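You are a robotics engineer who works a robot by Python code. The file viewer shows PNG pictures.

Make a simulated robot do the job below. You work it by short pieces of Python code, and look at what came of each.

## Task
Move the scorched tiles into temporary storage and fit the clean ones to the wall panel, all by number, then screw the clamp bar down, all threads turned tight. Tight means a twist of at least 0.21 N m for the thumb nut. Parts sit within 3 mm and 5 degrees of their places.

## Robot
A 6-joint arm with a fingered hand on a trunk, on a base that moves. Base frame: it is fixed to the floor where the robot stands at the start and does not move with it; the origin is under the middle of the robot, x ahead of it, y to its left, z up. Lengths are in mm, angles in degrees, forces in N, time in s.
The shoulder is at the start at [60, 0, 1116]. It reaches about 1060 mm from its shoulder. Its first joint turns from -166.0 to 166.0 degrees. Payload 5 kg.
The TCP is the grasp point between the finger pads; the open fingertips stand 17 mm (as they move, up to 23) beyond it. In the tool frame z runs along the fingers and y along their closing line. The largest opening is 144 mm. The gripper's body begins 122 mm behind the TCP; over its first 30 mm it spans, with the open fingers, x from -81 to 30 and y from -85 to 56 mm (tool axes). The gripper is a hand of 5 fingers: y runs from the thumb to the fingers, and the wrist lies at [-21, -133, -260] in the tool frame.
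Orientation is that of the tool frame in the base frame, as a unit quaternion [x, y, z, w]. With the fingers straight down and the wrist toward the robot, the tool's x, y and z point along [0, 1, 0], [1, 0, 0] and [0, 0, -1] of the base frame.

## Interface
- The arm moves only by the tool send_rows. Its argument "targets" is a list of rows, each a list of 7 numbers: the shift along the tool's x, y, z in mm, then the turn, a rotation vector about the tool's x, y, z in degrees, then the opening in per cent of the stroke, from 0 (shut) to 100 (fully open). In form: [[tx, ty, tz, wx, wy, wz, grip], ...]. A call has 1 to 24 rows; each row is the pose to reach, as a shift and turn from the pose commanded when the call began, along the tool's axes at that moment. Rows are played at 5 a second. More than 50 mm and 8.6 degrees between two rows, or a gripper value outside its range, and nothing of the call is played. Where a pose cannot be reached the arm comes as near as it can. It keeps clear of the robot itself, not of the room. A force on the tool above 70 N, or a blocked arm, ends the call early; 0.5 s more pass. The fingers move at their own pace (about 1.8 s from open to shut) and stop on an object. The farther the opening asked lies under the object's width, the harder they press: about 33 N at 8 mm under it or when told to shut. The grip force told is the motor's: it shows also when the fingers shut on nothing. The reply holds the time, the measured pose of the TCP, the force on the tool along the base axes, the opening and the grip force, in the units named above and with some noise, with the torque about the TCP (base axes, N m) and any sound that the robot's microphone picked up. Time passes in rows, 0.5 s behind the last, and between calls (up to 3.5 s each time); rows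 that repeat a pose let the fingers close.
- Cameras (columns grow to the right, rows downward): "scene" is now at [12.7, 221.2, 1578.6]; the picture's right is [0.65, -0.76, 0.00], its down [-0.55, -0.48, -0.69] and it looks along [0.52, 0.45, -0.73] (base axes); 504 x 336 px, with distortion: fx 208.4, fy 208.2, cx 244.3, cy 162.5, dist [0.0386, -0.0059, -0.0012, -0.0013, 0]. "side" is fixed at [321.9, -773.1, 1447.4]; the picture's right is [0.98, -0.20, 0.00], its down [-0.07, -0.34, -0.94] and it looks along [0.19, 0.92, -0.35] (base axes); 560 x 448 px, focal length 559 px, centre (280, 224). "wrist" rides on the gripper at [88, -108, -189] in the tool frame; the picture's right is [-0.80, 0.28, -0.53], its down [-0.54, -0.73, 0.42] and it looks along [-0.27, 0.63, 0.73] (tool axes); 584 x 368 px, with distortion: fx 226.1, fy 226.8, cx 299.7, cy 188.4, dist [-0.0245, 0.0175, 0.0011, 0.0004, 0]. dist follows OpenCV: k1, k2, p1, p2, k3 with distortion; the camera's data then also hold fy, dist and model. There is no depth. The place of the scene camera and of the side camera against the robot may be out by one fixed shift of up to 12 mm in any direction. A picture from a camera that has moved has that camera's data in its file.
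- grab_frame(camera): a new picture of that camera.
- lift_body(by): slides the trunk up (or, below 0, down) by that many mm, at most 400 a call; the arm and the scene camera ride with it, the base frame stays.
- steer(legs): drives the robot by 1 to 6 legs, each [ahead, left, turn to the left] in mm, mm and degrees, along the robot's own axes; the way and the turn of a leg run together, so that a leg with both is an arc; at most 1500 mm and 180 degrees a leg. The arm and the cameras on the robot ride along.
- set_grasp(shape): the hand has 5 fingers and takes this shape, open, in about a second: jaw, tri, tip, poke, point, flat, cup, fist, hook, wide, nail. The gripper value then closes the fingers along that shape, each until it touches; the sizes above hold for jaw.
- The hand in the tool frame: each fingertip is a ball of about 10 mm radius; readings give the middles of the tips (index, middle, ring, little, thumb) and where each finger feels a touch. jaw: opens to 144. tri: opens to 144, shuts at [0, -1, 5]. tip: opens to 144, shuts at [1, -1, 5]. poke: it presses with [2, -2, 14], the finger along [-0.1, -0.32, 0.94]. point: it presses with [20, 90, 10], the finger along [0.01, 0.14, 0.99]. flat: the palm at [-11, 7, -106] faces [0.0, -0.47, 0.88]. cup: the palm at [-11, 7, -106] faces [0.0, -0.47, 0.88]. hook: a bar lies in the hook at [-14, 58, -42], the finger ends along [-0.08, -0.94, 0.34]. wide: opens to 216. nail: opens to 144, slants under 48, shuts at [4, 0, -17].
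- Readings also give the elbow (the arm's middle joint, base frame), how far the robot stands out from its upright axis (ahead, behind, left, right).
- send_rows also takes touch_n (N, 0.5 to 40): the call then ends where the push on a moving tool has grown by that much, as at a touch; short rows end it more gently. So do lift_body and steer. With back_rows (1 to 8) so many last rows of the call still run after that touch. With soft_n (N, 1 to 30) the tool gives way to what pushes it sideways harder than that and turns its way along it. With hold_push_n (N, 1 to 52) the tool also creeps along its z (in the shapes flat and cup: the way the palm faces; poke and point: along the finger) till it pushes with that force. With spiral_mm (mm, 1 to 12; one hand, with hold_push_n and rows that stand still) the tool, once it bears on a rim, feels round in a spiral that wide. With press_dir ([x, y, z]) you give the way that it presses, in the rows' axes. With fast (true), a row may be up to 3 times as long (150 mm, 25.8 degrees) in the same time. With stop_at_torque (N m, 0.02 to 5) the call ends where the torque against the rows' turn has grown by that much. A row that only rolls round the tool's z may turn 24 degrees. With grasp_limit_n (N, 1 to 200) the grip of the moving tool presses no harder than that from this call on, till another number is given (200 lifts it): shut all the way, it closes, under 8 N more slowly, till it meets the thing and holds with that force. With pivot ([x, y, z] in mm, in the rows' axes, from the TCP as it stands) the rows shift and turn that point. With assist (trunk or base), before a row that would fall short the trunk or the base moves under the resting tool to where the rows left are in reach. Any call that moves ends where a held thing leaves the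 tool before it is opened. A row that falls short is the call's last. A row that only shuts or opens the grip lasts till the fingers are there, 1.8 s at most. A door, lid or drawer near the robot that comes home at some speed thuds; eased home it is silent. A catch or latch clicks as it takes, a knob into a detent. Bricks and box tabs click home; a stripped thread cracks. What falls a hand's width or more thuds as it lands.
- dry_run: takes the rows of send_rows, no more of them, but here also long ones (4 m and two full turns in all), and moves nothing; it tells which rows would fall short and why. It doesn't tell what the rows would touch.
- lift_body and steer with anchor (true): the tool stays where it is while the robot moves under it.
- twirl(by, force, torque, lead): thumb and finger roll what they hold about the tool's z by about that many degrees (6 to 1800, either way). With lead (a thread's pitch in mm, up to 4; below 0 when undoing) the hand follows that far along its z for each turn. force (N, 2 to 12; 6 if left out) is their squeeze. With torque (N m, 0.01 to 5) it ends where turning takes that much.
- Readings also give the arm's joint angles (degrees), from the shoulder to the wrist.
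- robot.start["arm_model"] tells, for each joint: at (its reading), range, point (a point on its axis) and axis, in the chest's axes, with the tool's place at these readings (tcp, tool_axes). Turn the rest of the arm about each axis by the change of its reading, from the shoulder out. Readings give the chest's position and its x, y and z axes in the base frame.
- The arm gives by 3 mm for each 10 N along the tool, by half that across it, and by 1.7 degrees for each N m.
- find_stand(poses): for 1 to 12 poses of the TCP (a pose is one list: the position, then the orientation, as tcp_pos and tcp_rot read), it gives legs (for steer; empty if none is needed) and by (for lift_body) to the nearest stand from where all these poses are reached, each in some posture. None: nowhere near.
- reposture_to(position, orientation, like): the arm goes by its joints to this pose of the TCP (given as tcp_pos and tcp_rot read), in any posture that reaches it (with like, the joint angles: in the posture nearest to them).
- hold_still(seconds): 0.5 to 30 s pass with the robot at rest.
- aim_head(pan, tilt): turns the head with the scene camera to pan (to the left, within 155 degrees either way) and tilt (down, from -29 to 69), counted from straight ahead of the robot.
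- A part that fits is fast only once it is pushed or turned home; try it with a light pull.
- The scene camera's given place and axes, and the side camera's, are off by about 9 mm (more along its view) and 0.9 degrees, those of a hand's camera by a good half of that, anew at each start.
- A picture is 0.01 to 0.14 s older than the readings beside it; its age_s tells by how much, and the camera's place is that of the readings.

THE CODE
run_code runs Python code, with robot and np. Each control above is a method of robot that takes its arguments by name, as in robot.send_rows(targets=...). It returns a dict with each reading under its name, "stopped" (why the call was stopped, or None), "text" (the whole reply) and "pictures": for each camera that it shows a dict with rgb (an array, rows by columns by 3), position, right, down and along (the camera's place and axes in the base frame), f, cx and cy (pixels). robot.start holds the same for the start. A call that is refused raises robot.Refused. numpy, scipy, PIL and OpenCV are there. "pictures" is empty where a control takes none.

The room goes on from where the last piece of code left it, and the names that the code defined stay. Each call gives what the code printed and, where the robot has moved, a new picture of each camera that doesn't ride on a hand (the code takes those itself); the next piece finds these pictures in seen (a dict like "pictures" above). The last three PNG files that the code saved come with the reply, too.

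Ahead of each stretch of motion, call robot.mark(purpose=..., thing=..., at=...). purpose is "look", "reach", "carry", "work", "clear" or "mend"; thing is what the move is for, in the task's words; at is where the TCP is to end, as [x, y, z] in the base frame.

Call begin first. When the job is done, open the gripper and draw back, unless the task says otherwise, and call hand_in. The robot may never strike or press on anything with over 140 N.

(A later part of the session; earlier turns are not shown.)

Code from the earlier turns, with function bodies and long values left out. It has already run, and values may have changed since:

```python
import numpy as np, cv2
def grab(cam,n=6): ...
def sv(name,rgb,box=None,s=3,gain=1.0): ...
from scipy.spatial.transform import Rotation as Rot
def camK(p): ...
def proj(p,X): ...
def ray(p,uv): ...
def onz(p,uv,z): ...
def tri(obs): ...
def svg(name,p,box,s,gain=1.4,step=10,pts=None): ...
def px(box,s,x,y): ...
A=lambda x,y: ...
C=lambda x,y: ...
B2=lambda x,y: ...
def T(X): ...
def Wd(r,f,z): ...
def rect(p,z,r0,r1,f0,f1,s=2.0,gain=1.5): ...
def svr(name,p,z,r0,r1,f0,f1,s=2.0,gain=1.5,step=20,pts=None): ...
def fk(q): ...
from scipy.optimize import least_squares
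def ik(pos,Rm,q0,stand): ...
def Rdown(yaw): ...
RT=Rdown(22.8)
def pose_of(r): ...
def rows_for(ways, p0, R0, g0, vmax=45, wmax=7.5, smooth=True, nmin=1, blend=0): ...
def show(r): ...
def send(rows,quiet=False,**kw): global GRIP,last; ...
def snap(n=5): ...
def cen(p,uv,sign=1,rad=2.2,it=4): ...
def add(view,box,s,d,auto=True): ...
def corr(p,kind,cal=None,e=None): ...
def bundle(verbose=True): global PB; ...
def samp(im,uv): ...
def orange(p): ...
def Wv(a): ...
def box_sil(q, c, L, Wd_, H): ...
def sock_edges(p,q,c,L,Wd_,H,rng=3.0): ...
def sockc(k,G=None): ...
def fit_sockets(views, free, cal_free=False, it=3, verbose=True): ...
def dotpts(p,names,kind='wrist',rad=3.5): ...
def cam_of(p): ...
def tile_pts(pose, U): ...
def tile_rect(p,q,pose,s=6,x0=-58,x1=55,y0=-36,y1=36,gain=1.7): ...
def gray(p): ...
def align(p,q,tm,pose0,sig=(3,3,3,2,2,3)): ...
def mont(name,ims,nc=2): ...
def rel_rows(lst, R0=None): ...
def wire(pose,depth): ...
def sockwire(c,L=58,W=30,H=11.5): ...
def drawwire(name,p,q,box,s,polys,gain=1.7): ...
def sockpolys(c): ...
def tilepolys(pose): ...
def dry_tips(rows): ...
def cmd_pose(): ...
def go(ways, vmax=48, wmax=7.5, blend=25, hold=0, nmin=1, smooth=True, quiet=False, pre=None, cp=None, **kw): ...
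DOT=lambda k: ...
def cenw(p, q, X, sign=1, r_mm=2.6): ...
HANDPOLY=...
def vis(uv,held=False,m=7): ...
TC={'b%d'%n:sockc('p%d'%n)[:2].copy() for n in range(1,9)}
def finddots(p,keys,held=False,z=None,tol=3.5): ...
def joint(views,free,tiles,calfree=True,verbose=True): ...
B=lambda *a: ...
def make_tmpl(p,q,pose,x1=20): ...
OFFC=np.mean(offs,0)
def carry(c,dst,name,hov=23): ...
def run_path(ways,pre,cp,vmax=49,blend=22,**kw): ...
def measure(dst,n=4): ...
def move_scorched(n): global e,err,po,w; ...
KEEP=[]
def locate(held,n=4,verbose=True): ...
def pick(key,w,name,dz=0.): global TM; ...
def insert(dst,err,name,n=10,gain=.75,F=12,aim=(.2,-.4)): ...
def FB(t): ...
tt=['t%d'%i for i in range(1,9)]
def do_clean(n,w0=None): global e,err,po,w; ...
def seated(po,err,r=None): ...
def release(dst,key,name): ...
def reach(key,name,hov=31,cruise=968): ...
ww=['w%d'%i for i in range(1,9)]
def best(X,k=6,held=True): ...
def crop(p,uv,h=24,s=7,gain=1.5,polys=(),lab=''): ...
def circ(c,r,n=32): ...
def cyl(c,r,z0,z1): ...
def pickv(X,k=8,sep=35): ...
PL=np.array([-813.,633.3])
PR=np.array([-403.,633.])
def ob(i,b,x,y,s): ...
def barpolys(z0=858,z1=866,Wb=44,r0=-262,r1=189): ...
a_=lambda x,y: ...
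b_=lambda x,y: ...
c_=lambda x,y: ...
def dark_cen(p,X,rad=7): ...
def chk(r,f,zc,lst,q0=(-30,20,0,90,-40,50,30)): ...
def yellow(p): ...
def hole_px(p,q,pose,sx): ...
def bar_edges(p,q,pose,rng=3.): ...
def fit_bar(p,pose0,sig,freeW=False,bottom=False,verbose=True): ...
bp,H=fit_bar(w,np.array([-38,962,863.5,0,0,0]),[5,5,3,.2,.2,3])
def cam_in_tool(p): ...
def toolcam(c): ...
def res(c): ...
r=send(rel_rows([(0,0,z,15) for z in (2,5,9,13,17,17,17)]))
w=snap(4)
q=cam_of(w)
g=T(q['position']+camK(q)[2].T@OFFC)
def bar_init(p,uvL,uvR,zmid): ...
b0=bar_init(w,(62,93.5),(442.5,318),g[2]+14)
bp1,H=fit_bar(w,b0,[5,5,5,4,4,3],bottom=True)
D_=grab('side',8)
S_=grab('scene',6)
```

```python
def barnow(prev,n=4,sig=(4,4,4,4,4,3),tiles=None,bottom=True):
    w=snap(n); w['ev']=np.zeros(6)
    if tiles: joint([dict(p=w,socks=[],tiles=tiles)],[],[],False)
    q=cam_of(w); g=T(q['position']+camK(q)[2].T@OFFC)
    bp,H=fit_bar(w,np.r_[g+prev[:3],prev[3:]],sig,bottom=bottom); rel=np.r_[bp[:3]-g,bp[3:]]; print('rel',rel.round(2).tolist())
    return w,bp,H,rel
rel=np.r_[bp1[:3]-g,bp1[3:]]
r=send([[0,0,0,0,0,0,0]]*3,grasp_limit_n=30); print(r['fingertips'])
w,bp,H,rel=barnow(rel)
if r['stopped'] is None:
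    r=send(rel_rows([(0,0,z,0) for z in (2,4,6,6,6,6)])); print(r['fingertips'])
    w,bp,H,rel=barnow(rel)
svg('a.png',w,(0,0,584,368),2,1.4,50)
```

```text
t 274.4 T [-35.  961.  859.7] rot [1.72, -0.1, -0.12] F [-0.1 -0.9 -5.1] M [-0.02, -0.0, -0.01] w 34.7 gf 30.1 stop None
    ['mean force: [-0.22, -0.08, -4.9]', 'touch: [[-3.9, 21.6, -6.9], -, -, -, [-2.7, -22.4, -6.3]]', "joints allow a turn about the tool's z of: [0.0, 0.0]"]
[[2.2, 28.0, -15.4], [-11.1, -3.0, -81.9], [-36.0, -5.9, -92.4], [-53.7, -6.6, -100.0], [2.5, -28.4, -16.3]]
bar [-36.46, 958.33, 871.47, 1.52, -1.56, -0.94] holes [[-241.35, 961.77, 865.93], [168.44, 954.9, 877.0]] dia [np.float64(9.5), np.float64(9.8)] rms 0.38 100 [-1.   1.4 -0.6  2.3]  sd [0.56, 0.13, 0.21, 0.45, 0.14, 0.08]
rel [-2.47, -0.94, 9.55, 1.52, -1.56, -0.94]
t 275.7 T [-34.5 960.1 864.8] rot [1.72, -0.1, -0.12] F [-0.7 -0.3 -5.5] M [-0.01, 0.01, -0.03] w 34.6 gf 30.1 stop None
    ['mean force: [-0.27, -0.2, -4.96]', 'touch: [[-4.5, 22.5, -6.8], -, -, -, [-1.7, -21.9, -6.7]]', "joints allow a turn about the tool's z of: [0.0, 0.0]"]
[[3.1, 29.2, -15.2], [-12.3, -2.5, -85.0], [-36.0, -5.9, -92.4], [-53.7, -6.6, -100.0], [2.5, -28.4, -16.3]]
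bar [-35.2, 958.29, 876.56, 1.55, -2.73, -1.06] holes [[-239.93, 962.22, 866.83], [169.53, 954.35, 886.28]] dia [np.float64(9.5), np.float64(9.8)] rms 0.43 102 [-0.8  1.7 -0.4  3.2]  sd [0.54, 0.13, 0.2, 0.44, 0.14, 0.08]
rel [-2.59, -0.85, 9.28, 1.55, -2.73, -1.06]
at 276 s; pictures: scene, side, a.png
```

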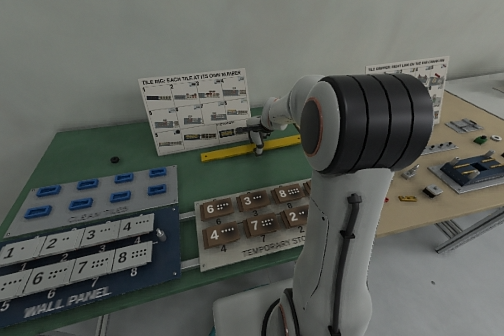

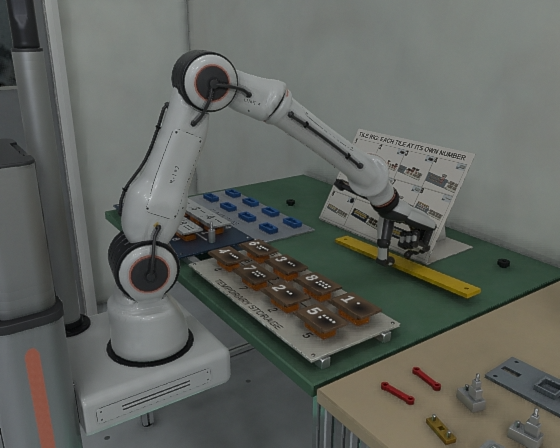

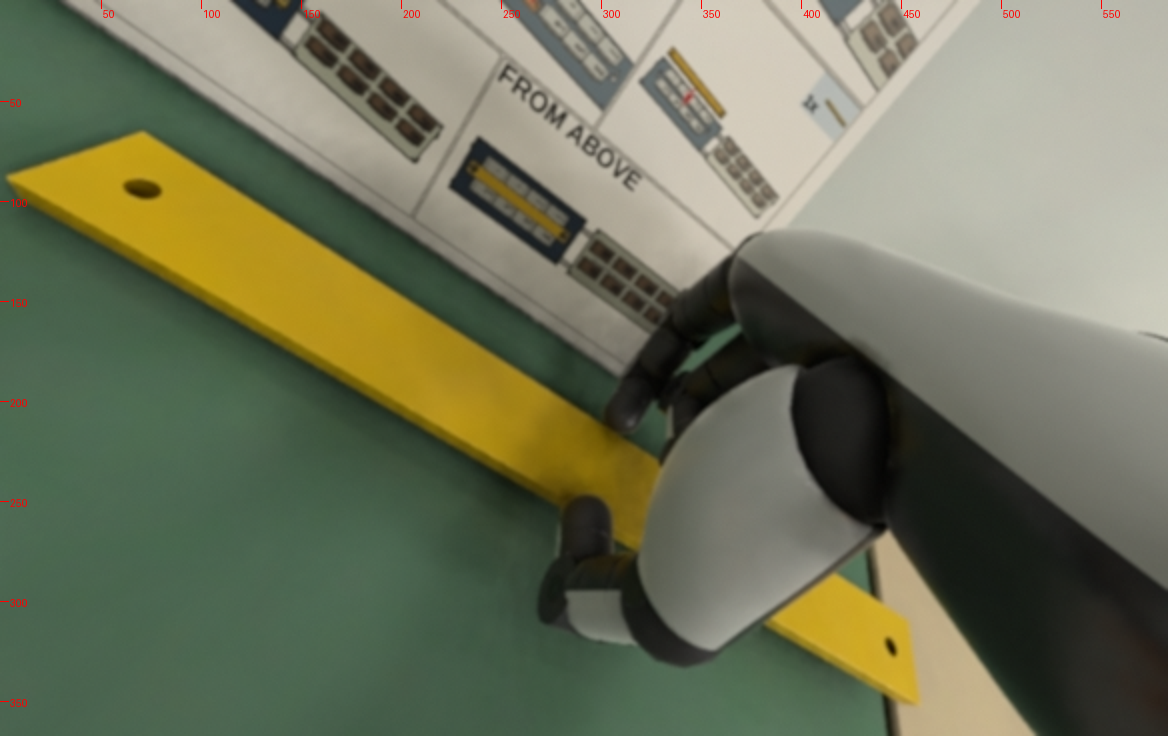

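```python
robot.mark(purpose='mend',thing='clamp bar',at=list(Wd(-75,961,844)))
r=send(rel_rows([(0,0,z,0) for z in (-3,-7,-10.5,-13,-14)]+[(0,0,-14,34)])); print(r['fingertips'])
r=send(rel_rows([(-8,.2,0,34),(-22,.5,-1,34),(-35,.8,-3,34),(-40,.8,-4,34)]+[(-40,.8,-4,34)]*2),hold_push_n=4); print(r['fingertips'])
w,bp,H,rel=barnow(np.array([37,0,17,0,0,-1.]),sig=(6,4,4,1,1,3),bottom=False)
```

```text
t 278.2 T [-34.3 961.8 851.3] rot [1.72, -0.1, -0.12] F [ 0.1 -0.3  0.7] M [-0.03, 0.02, 0.01] w 49.4 gf 0.0 stop None
    ["joints allow a turn about the tool's z of: [0.0, 0.0]"]
[[2.0, 34.9, -15.1], [-12.3, -4.9, -66.5], [-35.0, -10.4, -79.3], [-50.5, -11.1, -89.2], [1.8, -36.1, -17.2]]
t 279.6 T [-74.5 961.7 845.8] rot [1.94, -0.23, -0.12] F [2.  1.9 4.2] M [0.01, -0.02, 0.02] w 49.1 gf 0.0 stop None
    ['mean force: [1.12, -1.77, 5.14]', 'touch: [[6.8, 30.1, -4.2], -, -, -, [-3.5, -30.2, -6.1]]', "joints allow a turn about the tool's z of: [0.0, 0.0]"]
[[1.4, 33.5, -15.2], [-12.3, -4.9, -66.5], [-35.3, -9.8, -78.1], [-51.3, -11.3, -88.2], [1.3, -34.4, -16.8]]
bar [-35.97, 959.89, 863.79, -0.18, 0.05, -1.1] holes [[-240.93, 963.83, 863.96], [168.99, 955.94, 863.61]] dia [np.float64(9.8), np.float64(9.5)] rms 0.15 55 [-0.3 -0.   0.5 -0.2]  sd [0.57, 0.26, 0.35, 0.43, 0.17, 0.13]
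rel [36.01, -0.88, 16.05, -0.18, 0.05, -1.1]
at 280 s; pictures: scene, side
```

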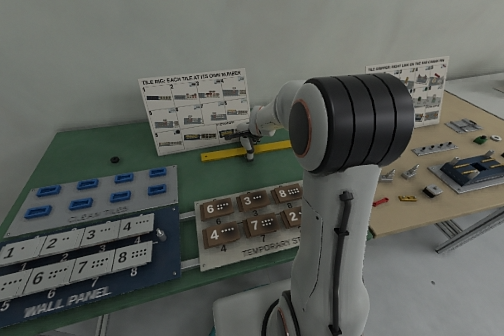

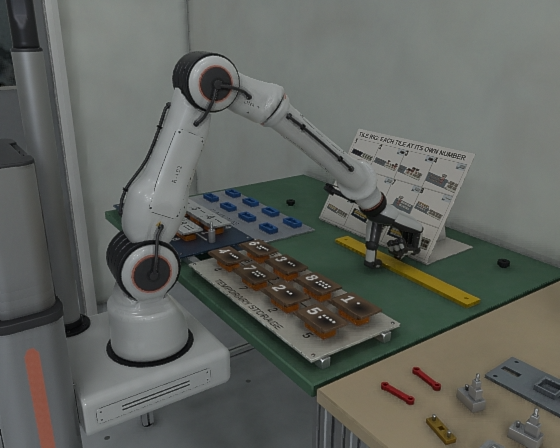

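```python
r=send([[0,0,0,0,0,0,0]]*5,grasp_limit_n=30,hold_push_n=3); print(r['fingertips'])
r=send(rel_rows([(0,0,z,0) for z in (2,6,11,17,23,27,28)])); print(r['fingertips'])
w=snap(4); w['ev']=np.zeros(6); svg('a.png',w,(0,0,584,368),2,1.4,50)
if r['stopped'] is None:
    q=cam_of(w); g=T(q['position']+camK(q)[2].T@OFFC)
    zp=g[2]+11-864; pitch=np.degrees(zp/262)
    w,bp,H,rel=barnow(np.array([36,-1,11-36*np.radians(pitch),1,pitch,-1.]),sig=(5,5,5,4,4,3))
```

```text
t 281.1 T [-74.2 960.6 844.1] rot [1.56, -0.07, -0.28] F [ 0.6 -0.6  5.3] M [-0.13, 0.0, -0.14] w 39.1 gf 29.8 stop None
    ['mean force: [-0.2, -0.72, 3.16]', 'touch: [[3.5, 23.3, -14.9], -, -, -, [0.1, -20.9, -11.3]]', "joints allow a turn about the tool's z of: [0.0, 0.0]"]
[[3.0, 30.3, -16.8], [-12.1, -5.3, -77.4], [-35.7, -10.0, -87.6], [-51.4, -9.0, -97.5], [3.7, -29.1, -17.2]]
t 282.7 T [-74.6 962.  870.9] rot [1.81, -0.03, -0.12] F [ 0.5  0.2 -5.1] M [-0.05, 0.09, -0.02] w 37.8 gf 30.1 stop None
    ['touch: [[1.5, 22.6, -13.1], -, -, -, [1.1, -21.2, -12.0]]', "joints allow a turn about the tool's z of: [0.0, 0.0]"]
[[2.8, 29.1, -16.2], [-11.8, -2.9, -83.9], [-36.4, -5.6, -93.0], [-53.2, -7.0, -99.6], [3.1, -29.3, -17.1]]
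bar [-37.31, 958.03, 885.68, 1.95, 5.89, -0.23] holes [[-241.22, 958.51, 906.71], [166.61, 957.56, 864.65]] dia [np.float64(9.7), np.float64(9.1)] rms 0.5 98 [-1.6  3.5  0.2  1.6]  sd [0.49, 0.19, 0.26, 0.51, 0.14, 0.11]
rel [36.5, -1.12, 12.26, 1.95, 5.89, -0.23]
at 283 s; pictures: scene, side, a.png
```

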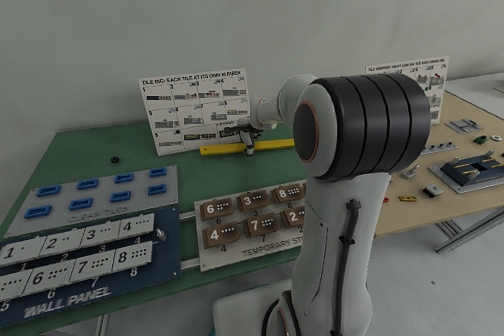

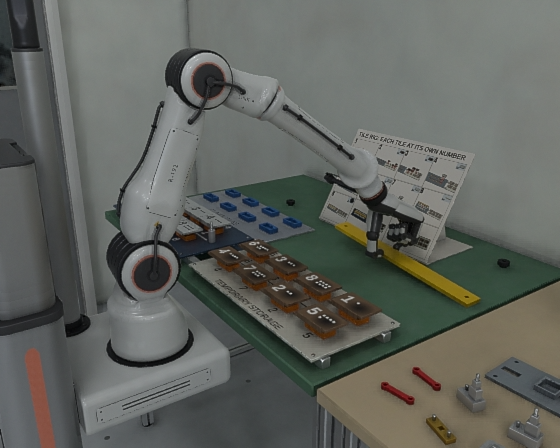

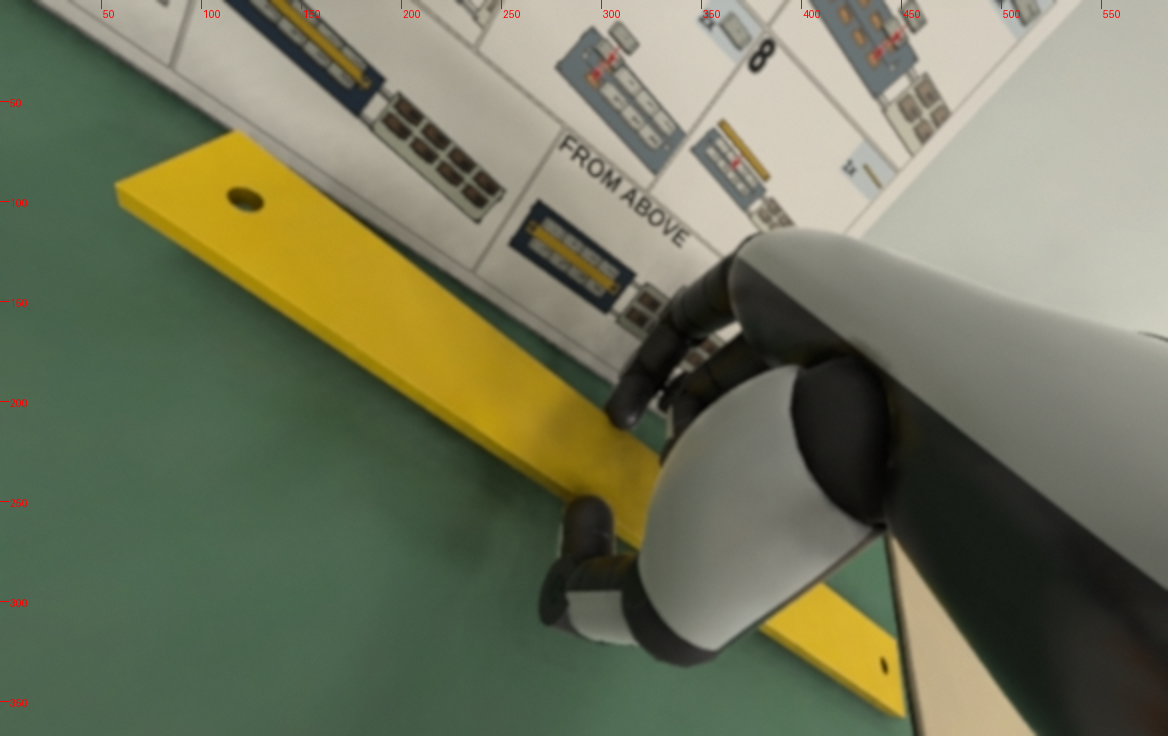

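```python
robot.mark(purpose='mend',thing='clamp bar',at=list(Wd(-35,961,844)))
r=send(rel_rows([(0,0,z,0) for z in (-4,-11,-18,-23,-25.5)]+[(0,0,-25.5,34)])); print(r['fingertips'])
w,bp,H,rel=barnow(np.array([36,-1,16,0,0,-.3]),sig=(6,4,4,1,1,3),bottom=False)
dr=rel[0]+3.2; df=.6*(rel[1]+.7+dr*np.radians(rel[5])); print(dr,df)
r=send(rel_rows([(4,0,2.5,34),(dr*.5,df*.5,3,34),(dr*.9,df,2.5,34),(dr,df,1.5,34)])); 
w,bp,H,rel=barnow(np.array([-3,-1,14,0,0,-.3]),sig=(6,4,4,1,1,3),bottom=False)
```

```text
t 285.3 T [-73.8 961.6 845.2] rot [1.78, -0.19, -0.12] F [0.3 0.4 2.2] M [-0.05, -0.02, 0.0] w 48.8 gf 0.0 stop None
    ['touch: [-, -, -, -, [-2.8, -27.8, -5.5]]', "joints allow a turn about the tool's z of: [0.0, 0.0]"]
[[2.3, 33.3, -16.3], [-12.1, -3.6, -82.2], [-35.8, -7.6, -91.3], [-53.0, -7.4, -99.2], [1.7, -34.2, -16.7]]
bar [-38.3, 959.96, 863.92, -0.09, 0.04, -0.22] holes [[-243.3, 960.74, 864.07], [166.69, 959.17, 863.78]] dia [np.float64(9.7), np.float64(9.5)] rms 0.12 54 [-0.2  0.   0.3 -0.2]  sd [0.56, 0.25, 0.35, 0.43, 0.16, 0.12]
rel [35.28, -0.51, 15.53, -0.09, 0.04, -0.22]
38.48062003312742 0.025021791030281657
t 286.6 T [-36.8 961.3 845.7] rot [1.81, -0.03, -0.12] F [-0.1  0.7 -1.2] M [0.01, -0.04, 0.01] w 48.8 gf 0.1 stop None
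    ["joints allow a turn about the tool's z of: [0.0, 0.0]"]
bar [-37.22, 958.74, 863.77, -0.17, 0.17, -0.21] holes [[-242.21, 959.48, 864.37], [167.78, 958.0, 863.16]] dia [np.float64(9.6), np.float64(9.7)] rms 0.14 53 [-0.2  0.   0.1 -0.2]  sd [0.68, 0.18, 0.25, 0.41, 0.16, 0.12]
rel [-1.41, -0.49, 15.02, -0.17, 0.17, -0.21]
at 287 s; pictures: scene, side
```

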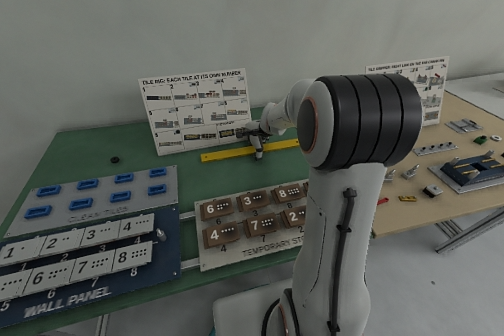

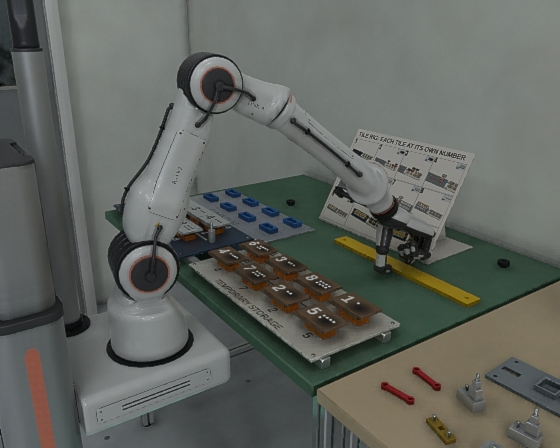

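```python
r=send(rel_rows([(.8,0,0,34)]*3),hold_push_n=4.5)
r=send([[0,0,0,0,0,0,0]]*5,grasp_limit_n=32,hold_push_n=3); print(r['fingertips'])
w,bp,H,rel=barnow(np.array([-2.5,-1,16.5,0,0,-.3]),sig=(6,4,4,1,1,3),bottom=False)
robot.mark(purpose='carry',thing='clamp bar',at=list(Wd(-608,633,895)))
r=send(rel_rows([(0,0,z,0) for z in (2,6,11,17,24,30)])); print(r['fingertips'])
if r['stopped'] is None: w,bp,H,rel=barnow(rel,bottom=False)
svg('a.png',w,(0,0,584,368),2,1.4,50)
```

```text
t 287.6 T [-37.1 962.  843.7] rot [1.81, -0.03, -0.21] F [-1.9 -1.1  5.2] M [-0.14, -0.0, -0.04] w 48.7 gf 0.0 stop None
    ['mean force: [-0.9, 0.61, 3.44]', 'touch: [-, -, -, -, [-3.0, -29.7, -6.5]]', "joints allow a turn about the tool's z of: [0.0, 0.0]"]
t 289.2 T [-37.4 960.9 844.1] rot [1.72, -0.1, -0.21] F [ 1.  -0.2  2.9] M [-0.11, 0.03, -0.03] w 38.5 gf 31.7 stop None
    ['mean force: [0.34, -0.55, 2.35]', 'touch: [[1.5, 21.8, -14.4], -, -, -, [-0.6, -21.7, -11.7]]', "joints allow a turn about the tool's z of: [0.0, 0.0]"]
[[2.9, 28.5, -16.6], [-11.8, -5.2, -80.3], [-34.6, -9.2, -89.5], [-51.4, -8.7, -97.6], [1.9, -30.7, -18.0]]
bar [-39.17, 959.55, 863.3, -0.15, 0.17, -0.07] holes [[-244.17, 959.8, 863.92], [165.83, 959.3, 862.67]] dia [np.float64(9.5), np.float64(9.7)] rms 0.12 52 [-0.2  0.   0.1 -0.1]  sd [0.7, 0.18, 0.25, 0.43, 0.17, 0.12]
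rel [-2.59, -0.53, 17.18, -0.15, 0.17, -0.07]
t 290.9 T [-37.2 962.1 872.2] rot [1.78, -0.19, -0.05] F [-0.3 -0.1 -4.5] M [-0.0, -0.03, 0.01] w 36.7 gf 31.7 stop None
    ['touch: [[0.9, 22.4, -13.0], -, -, -, [1.3, -21.5, -12.7]]', "joints allow a turn about the tool's z of: [0.0, 0.0]"]
[[3.3, 27.6, -15.8], [-11.7, -3.3, -82.7], [-36.0, -6.0, -92.7], [-53.0, -8.4, -99.3], [3.7, -29.6, -16.5]]
bar [-39.31, 958.18, 891.72, 1.26, -1.24, -0.63] holes [[-244.25, 960.49, 887.29], [165.63, 955.88, 896.14]] dia [np.float64(9.6), np.float64(9.6)] rms 0.24 53 [ 0.1  0.2 -0.8  0.1]  sd [0.74, 0.19, 0.27, 0.47, 0.18, 0.12]
rel [-2.92, -1.32, 16.02, 1.26, -1.24, -0.63]
at 291 s; pictures: scene, side, a.png
```

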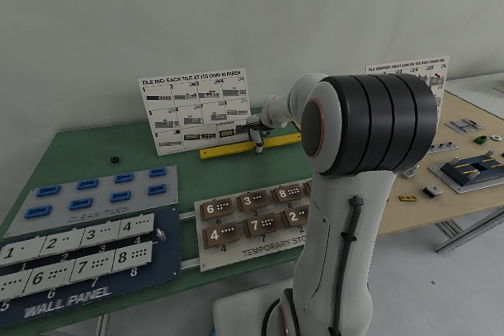

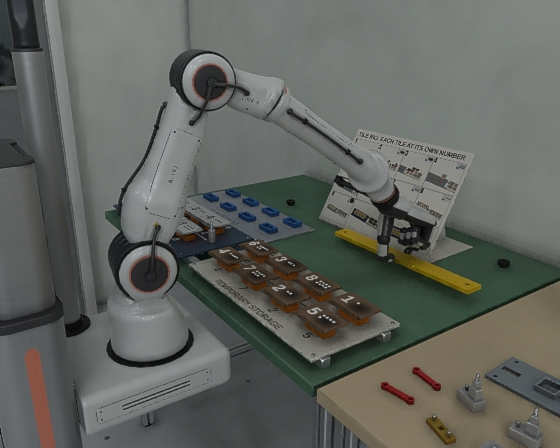

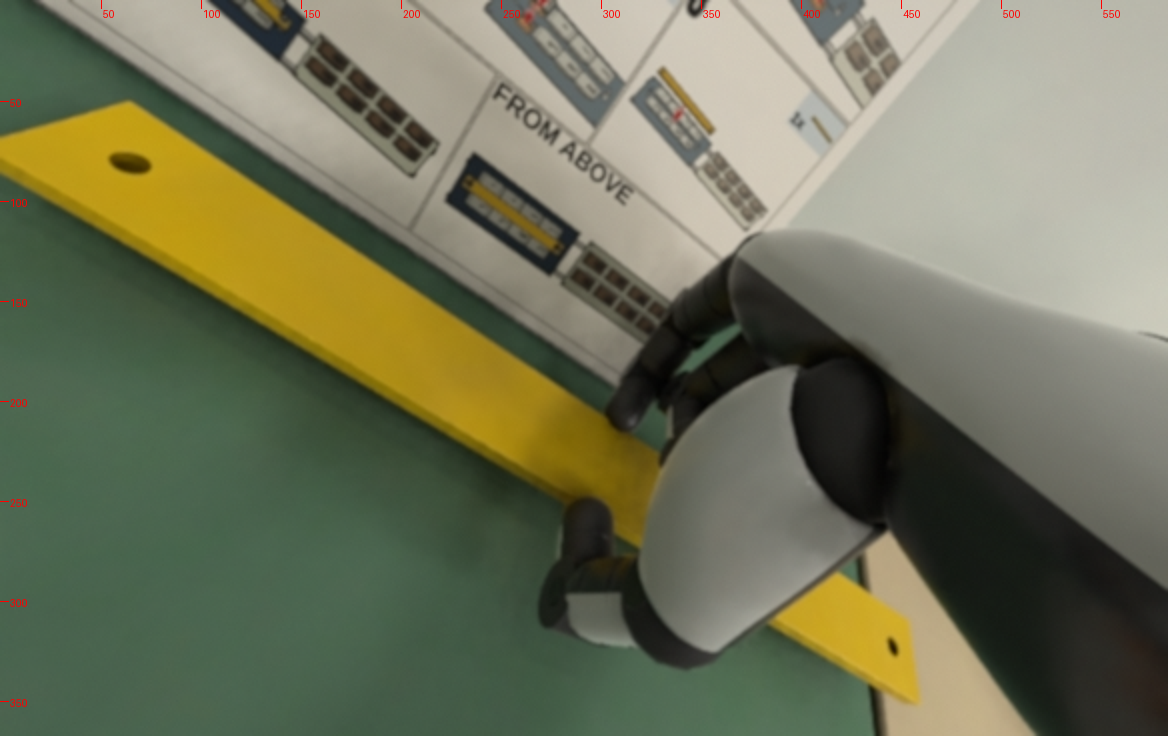

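```python
def Rrot(rv): return Rot.from_rotvec(np.radians(Wd(*rv))).as_matrix()
pc,Rc=cmd_pose(); print(T(pc),T(np.degrees(Rot.from_matrix(Rc@RT.T).as_rotvec())))
RB=Rrot((-.6,.4,.3))@Rc
r=go([(Wd(-45,950,915),RB,0),(Wd(-130,880,950),RB,0)],vmax=25,blend=30,cp=(pc,Rc)); print(r['fingertips'])
if r['stopped'] is None: w,bp,H,rel=barnow(rel+[0,0,0,-.6,.4,.3],bottom=False,tiles=tt)
svg('a.png',w,(0,0,584,368),2,1.4,50)
```

```text
[-36.2 962.  873.4] [ 1.8 -0.  -0. ]
t 293.0 T [-131.   881.2  949.9] rot [1.27, 0.16, 0.2] F [ 0.7 -0.5 -5.1] M [-0.02, -0.02, 0.0] w 36.4 gf 31.6 stop None
    ['touch: [[1.1, 21.7, -12.5], -, -, -, [0.0, -22.1, -10.6]]', "joints allow a turn about the tool's z of: [0.0, 0.0]"]
[[2.7, 29.5, -15.9], [-11.7, -3.3, -82.7], [-36.0, -6.0, -92.7], [-53.0, -8.4, -99.3], [2.0, -30.5, -16.7]]
  ev [0. 0. 0.] [0.0, 0.0, 0.0] {} 0
  rms 0.0 max 0.0
bar [-132.93, 879.02, 967.33, 0.04, -2.21, 0.42] holes [[-337.78, 877.51, 959.41], [71.91, 880.53, 975.24]] dia [np.float64(9.7), np.float64(9.8)] rms 0.24 53 [ 0.1  0.2 -0.8  0.5]  sd [0.78, 0.18, 0.3, 0.48, 0.18, 0.13]
rel [-2.83, -0.86, 15.5, 0.04, -2.21, 0.42]
at 293 s; pictures: scene, side, a.png
```

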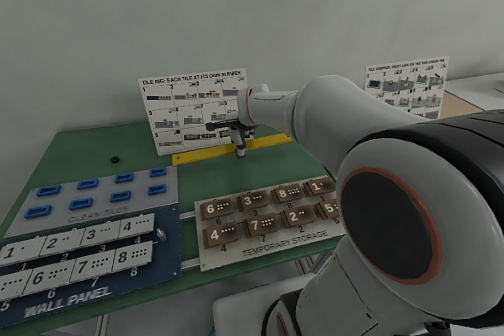

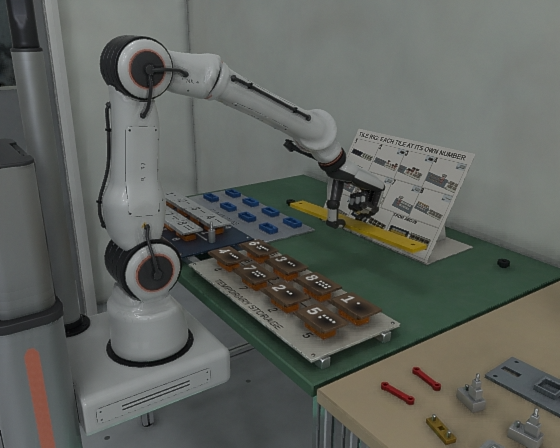

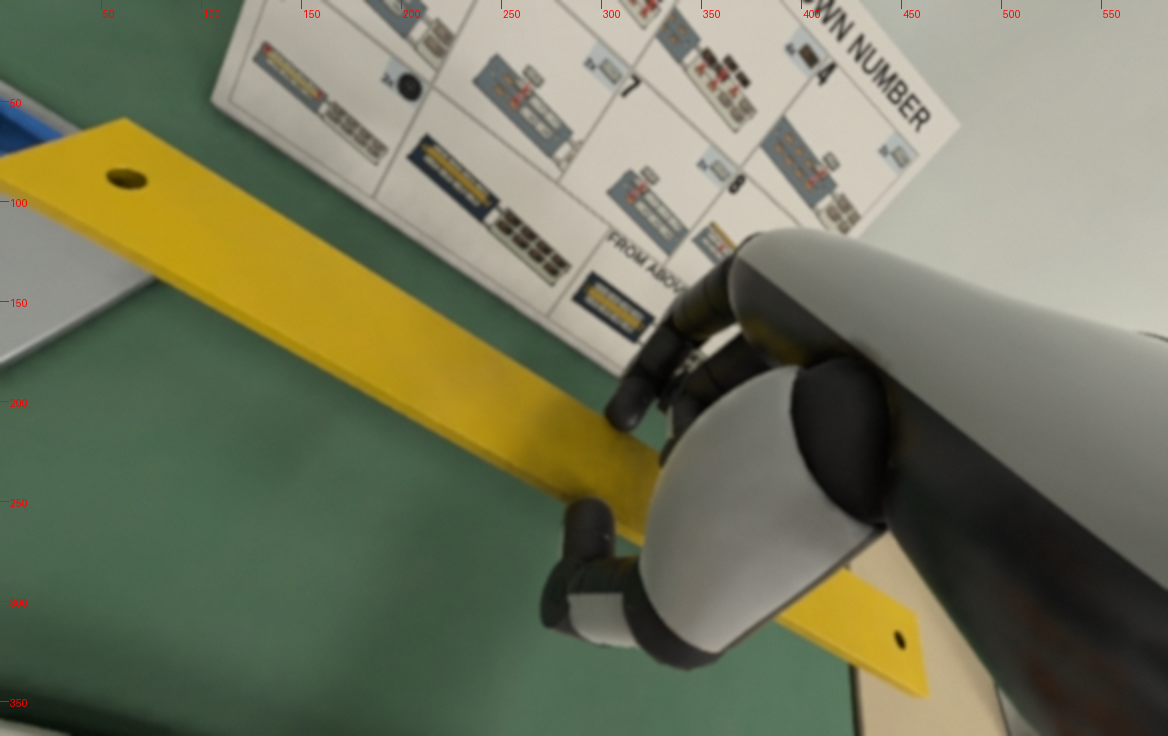

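```python
pc,Rc=cmd_pose(); relT=rel.copy()
RB=Rrot((0,2.7,-.4))@Rc
r=go([(Wd(-400,700,954),Rrot((0,1.8,-.3))@Rc,0),(Wd(-608+2.8+1,633+1.5,950),RB,0)],vmax=46,blend=80,cp=(pc,Rc)); print(r['fingertips'])
WT=[k for k in ww]
def visb(uv,poly): return cv2.pointPolygonTest(poly,(float(uv[0]),float(uv[1])),True)<-5
NAILPOLY=np.array([(584,368),(584,160),(470,140),(400,108),(365,118),(335,140),(312,180),(300,200),(303,216),(328,226),(320,262),(305,258),(298,246),(280,250),(278,280),(267,295),(270,315),(310,326),(345,337),(362,328),(442,266),(520,368)],np.float32)
HANDPOLY0=HANDPOLY.copy(); HANDPOLY=NAILPOLY
w=snap(4); svg('a.png',w,(0,0,584,368),2,1.4,50)
```

```text
t 296.9 T [-603.   634.2  948.9] rot [1.05, 3.18, -0.12] F [ 0.3  1.1 -5.1] M [-0.01, -0.01, -0.01] w 35.6 gf 31.6 stop None
    ['touch: [[0.8, 21.9, -10.7], -, -, -, [-1.6, -22.8, -9.8]]', "joints allow a turn about the tool's z of: [170.0, -40.0]"]
[[3.3, 27.4, -15.9], [-11.7, -3.3, -82.7], [-36.0, -6.0, -92.7], [-53.0, -8.4, -99.3], [2.4, -30.4, -17.2]]
at 297 s; pictures: scene, side, a.png
```

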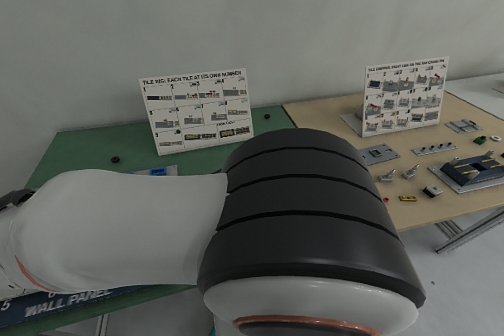

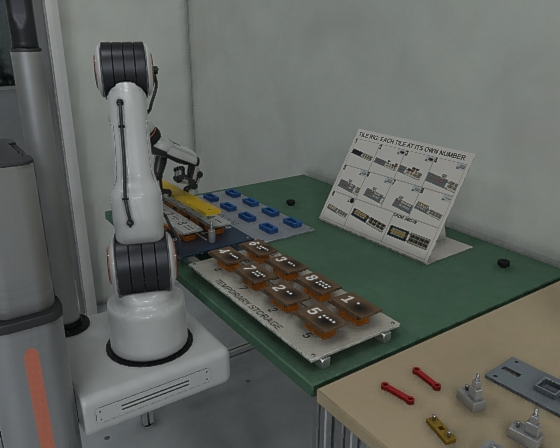

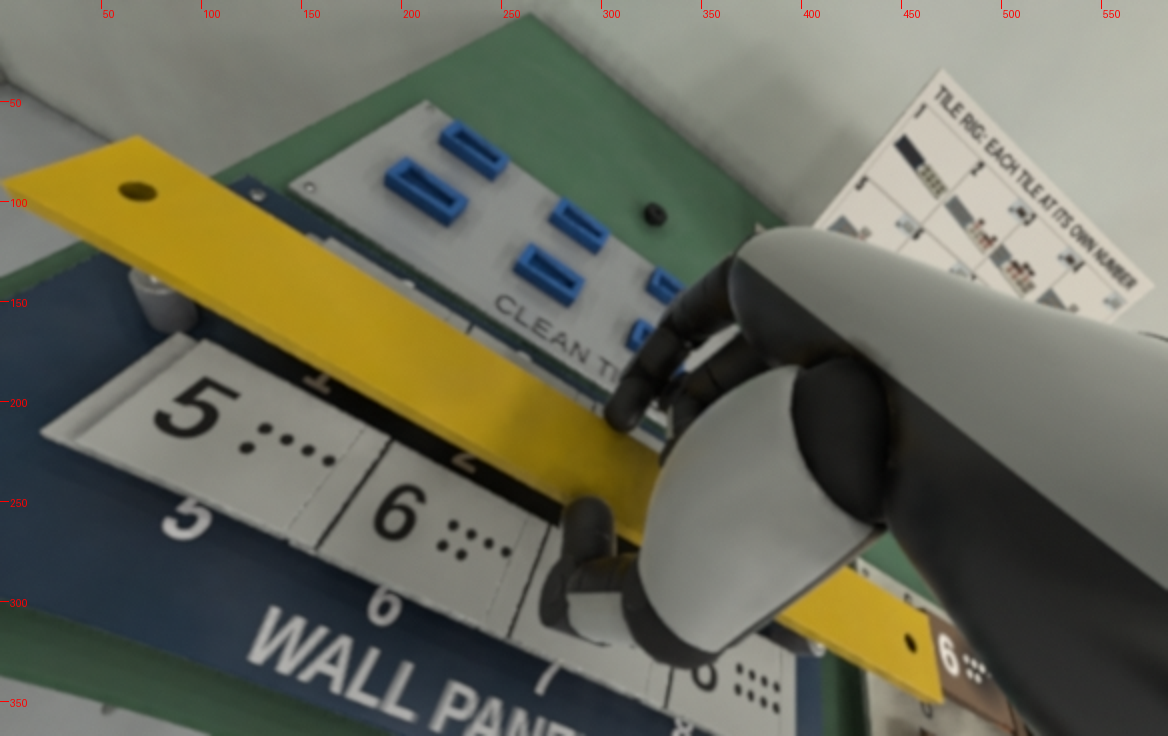

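```python
HANDPOLY=HANDPOLY0
joint(KEEP[-12:],[],[k for k in ww if k in TC],False)
HANDPOLY=NAILPOLY
def barloc(prev=None,uvs=None,n=4,w=None,tiles=('w5','w6','w8')):
    w=w or snap(n); w['ev']=np.zeros(6)
    joint([dict(p=w,socks=[],tiles=list(tiles))],[],[],False)
    q=cam_of(w); g=T(q['position']+camK(q)[2].T@OFFC)
    b0=bar_init(w,uvs[0],uvs[1],g[2]+14.5) if uvs is not None else np.r_[g+prev[:3],prev[3:]]
    bp,H=fit_bar(w,b0,(5,5,5,3,4,3)); rel=np.r_[bp[:3]-g,bp[3:]]
    Hb=T(tile_pts(bp,[[-205,0,-10],[205,0,-10]]))
    print('rel',rel.round(2).tolist(),'hole bottoms - stud tops',(Hb-[[*PL,935],[*PR,935]]).round(2).tolist())
    return w,bp,Hb,rel
w,bp,Hb,rel=barloc(uvs=[(68.5,95),(454.5,321)],w=w)
mont('a.png',[crop(w,proj(cam_of(w),Wd(*c,912))[0],40,8,1.5,cyl(c,4,914,935)+cyl(c,9,881,914)) for c in (PL,PR)])
```

```text
ev [-0.4  1.4  1.2] [-0.05, 0.02, 0.06] {} 10
  ev [-0.5  1.1  0.8] [-0.06, -0.03, -0.01] {'p1': 44, 'p2': 13, 'p5': 62} 9
  ev [ 0.7  1.4 -0.6] [-0.07, 0.01, 0.03] {'p1': 52, 'p2': 14, 'p5': 67} 9
  ev [-0.7 -0.1  0.8] [0.03, -0.01, -0.08] {} 3
  ev [0.1 1.1 1.1] [0.01, 0.1, 0.01] {'p1': 62, 'p2': 12, 'p5': 87} 11
  ev [-0.9  0.5  0.8] [0.15, 0.02, 0.08] {'p1': 64, 'p5': 89} 11
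  ev [-0.6  0.2 -0.1] [-0.02, 0.02, -0.01] {} 3
  ev [-0.2  1.5  0.3] [0.0, -0.1, -0.04] {'p1': 14} 11
  ev [0.3 0.6 0.4] [0.04, -0.03, -0.04] {'p1': 13} 13
  ev [0.1 1.  0.6] [-0.04, -0.03, 0.0] {} 1
  ev [-0.3  1.6 -0.1] [-0.05, -0.0, -0.05] {'p1': 11} 9
  ev [-0.3  1.2 -0.1] [-0.04, -0.02, 0.0] {} 10
  rms 0.37 max 3.1
{'w3': [-563.3, 676.1], 'w4': [-473.3, 676.1], 'w5': [-742.9, 590.6], 'w6': [-652.5, 590.0], 'w7': [-563.7, 590.3], 'w8': [-473.8, 590.1]}
  ev [1.5 0.6 0.8] [-0.12, 0.22, -0.04] {} 19
  rms 0.46 max 1.7
bar [-606.67, 633.09, 966.88, -1.16, -1.32, -0.79] holes [[-811.59, 635.85, 962.14], [-401.74, 630.33, 971.61]] dia [np.float64(9.9), np.float64(9.7)] rms 0.36 58 [-0.2  0.4 -0.6  0.8]  sd [0.91, 0.19, 0.27, 0.48, 0.21, 0.15]
rel [-4.08, -0.32, 14.49, -1.16, -1.32, -0.79] hole bottoms - stud tops [[1.63, 2.35, 17.15], [1.49, -2.88, 26.61]]
at 297 s; pictures: a.png
```

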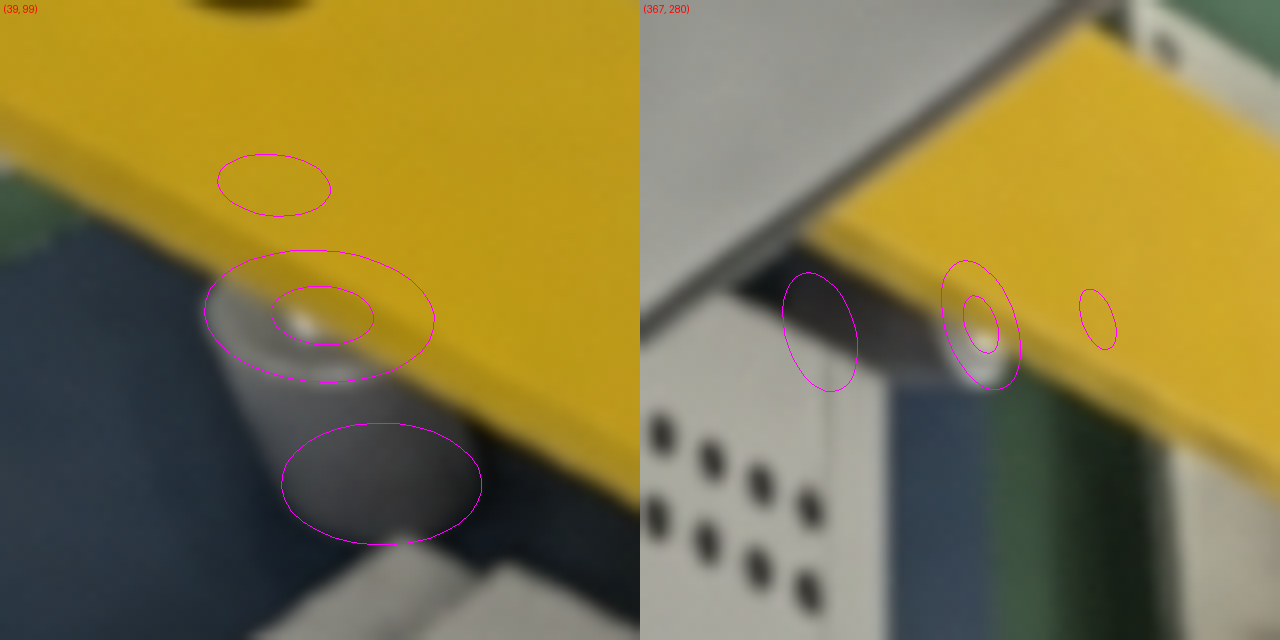

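```python
robot.mark(purpose='carry',thing='clamp bar',at=list(Wd(-604,634,897)))
r=send(rel_rows([(-1.0,.15,-5,0,(.4,.4,.45)),(-1.5,.2,-10,0,(.7,.8,.7)),(-1.5,.2,-13.5,0,(.7,.9,.7))]))
w,bp,Hb,rel=barloc(prev=rel+[0,0,-.3,.7,.4,.7])
svg('a.png',w,(0,0,584,368),2,1.4,50)
```

```text
t 297.8 T [-605.1  634.5  935.6] rot [1.63, 3.97, 0.55] F [-0.6  0.  -5. ] M [-0.03, -0.02, 0.0] w 34.7 gf 31.8 stop None
    ['touch: [[0.5, 22.8, -10.5], -, -, -, [-2.0, -22.5, -8.1]]', "joints allow a turn about the tool's z of: [160.0, -40.0]"]
  ev [ 0.8  0.8 -0. ] [-0.17, 0.19, 0.01] {} 19
  rms 0.44 max 1.5
code54:9: RuntimeWarning: invalid value encountered in divide
  c=c+np.array([(dk*xx).sum(),(dk*yy).sum(),0])/dk.sum()
Traceback (most recent call last):
  File "code73", line 4, in <module>
    w,bp,Hb,rel=barloc(prev=rel+[0,0,-.3,.7,.4,.7])
                ~~~~~~^^^^^^^^^^^^^^^^^^^^^^^^^^^^^
  File "code72", line 10, in barloc
    bp,H=fit_bar(w,b0,(5,5,5,3,4,3)); rel=np.r_[bp[:3]-g,bp[3:]]
         ~~~~~~~^^^^^^^^^^^^^^^^^^^^
  File "code54", line 36, in fit_bar
    s=least_squares(res,np.r_[pose,BAR['W'],BAR['Tk'],BAR['L']],loss='soft_l1'); pose=s.x[:6]
ValueError: Residuals are not finite in the initial point.
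at 298 s; pictures: scene, side
```

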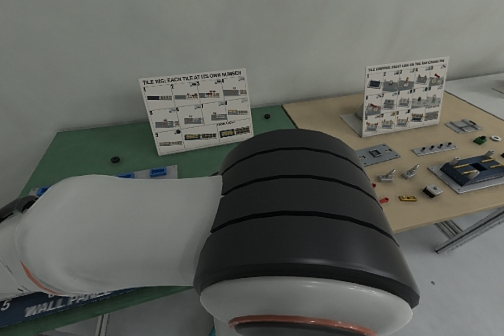

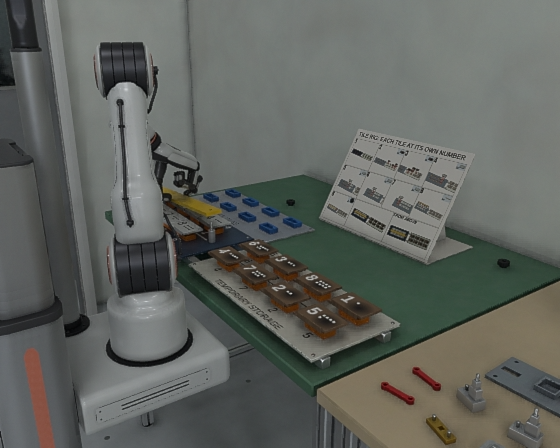

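```python
from scipy import ndimage as ndi
def find_holes(p):
    a=np.asarray(p['rgb'],float); Y=(a[...,0]-a[...,2])>70; Fh=ndi.binary_fill_holes(Y)&~Y; lab,n=ndi.label(Fh); out=[]
    for i in range(1,n+1):
        m=lab==i
        if m.sum()>12: v,u=ndi.center_of_mass(m); out.append((u,v,m.sum()))
    return sorted(out)
w=snap(4); hs=find_holes(w); print(hs); svg('a.png',w,(0,0,584,368),2,1.4,50)
if len(hs)==2: w,bp,Hb,rel=barloc(uvs=[h[:2] for h in hs],w=w)
```

```text
[(np.float64(75.26717557251908), np.float64(112.32824427480917), np.int64(131)), (np.float64(466.56410256410254), np.float64(321.1025641025641), np.int64(39))]
  ev [ 0.8  0.8 -0. ] [-0.17, 0.19, 0.01] {} 19
  rms 0.44 max 1.5
bar [-609.07, 633.44, 951.9, 1.49, -4.64, -0.1] holes [[-813.4, 634.03, 935.31], [-404.75, 632.85, 968.49]] dia [np.float64(9.7), np.float64(9.9)] rms 0.37 53 [ 0.   0.5 -0.4  0.5]  sd [1.06, 0.17, 0.31, 0.55, 0.26, 0.17]
rel [-4.14, -0.59, 12.75, 1.49, -4.64, -0.1] hole bottoms - stud tops [[0.41, 0.99, -9.65], [-0.94, 0.11, 23.53]]
at 298 s; pictures: a.png
```

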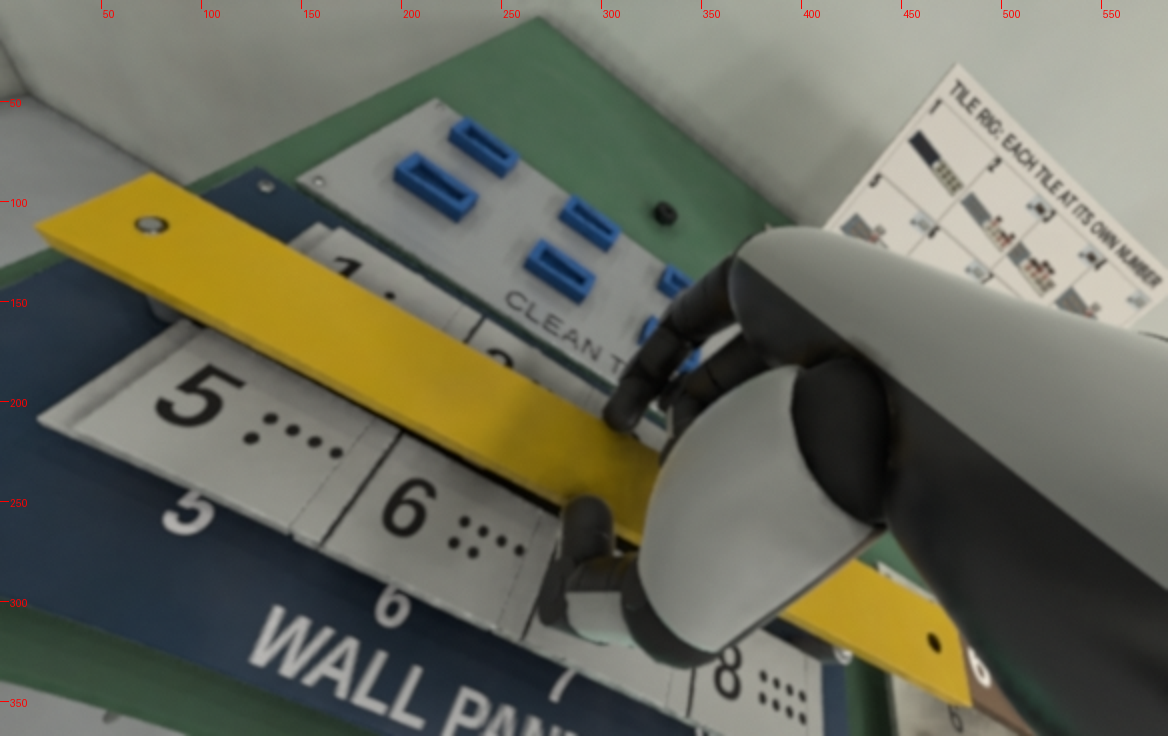

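```python
robot.mark(purpose='work',thing='clamp bar onto the studs',at=list(Wd(-605,634,907)))
r=send(rel_rows([(.3,0,z,0,(0,-k,0)) for z,k in ((-4,.3),(-9,.7),(-14,1.1),(-17,1.5),(-20,1.9),(-23,2.3),(-26,2.7),(-28,3),(-30,3),(-32,3))]),touch_n=8)
w=snap(4); hs=find_holes(w); print(hs); svg('a.png',w,(0,0,584,368),2,1.4,50)
D_=grab('side',6); svg('b.png',D_,(150,170,250,255),10,1.5)
```

```text
t 300.7 T [-605.7  633.9  909. ] rot [1.72, 1.14, 0.46] F [ 0.5  0.5 -2.5] M [-0.04, 0.06, -0.07] w 34.8 gf 32.2 stop stopped in row 10: the force on the tool changed by as much as was asked; the commanded pose now lies on the row's line, as far along as the tool got
    ['touch: [[0.0, 22.8, -9.2], -, -, -, [-1.5, -21.6, -7.1]]', "joints allow a turn about the tool's z of: [160.0, -40.0]", "stopped in row 10: the force on the tool changed by as much as was asked; the commanded pose now lies on the row's line, as far along as the tool got"]
[(np.float64(63.51592356687898), np.float64(78.81104033970276), np.int64(471))]
at 301 s; pictures: scene, side, a.png, b.png
```

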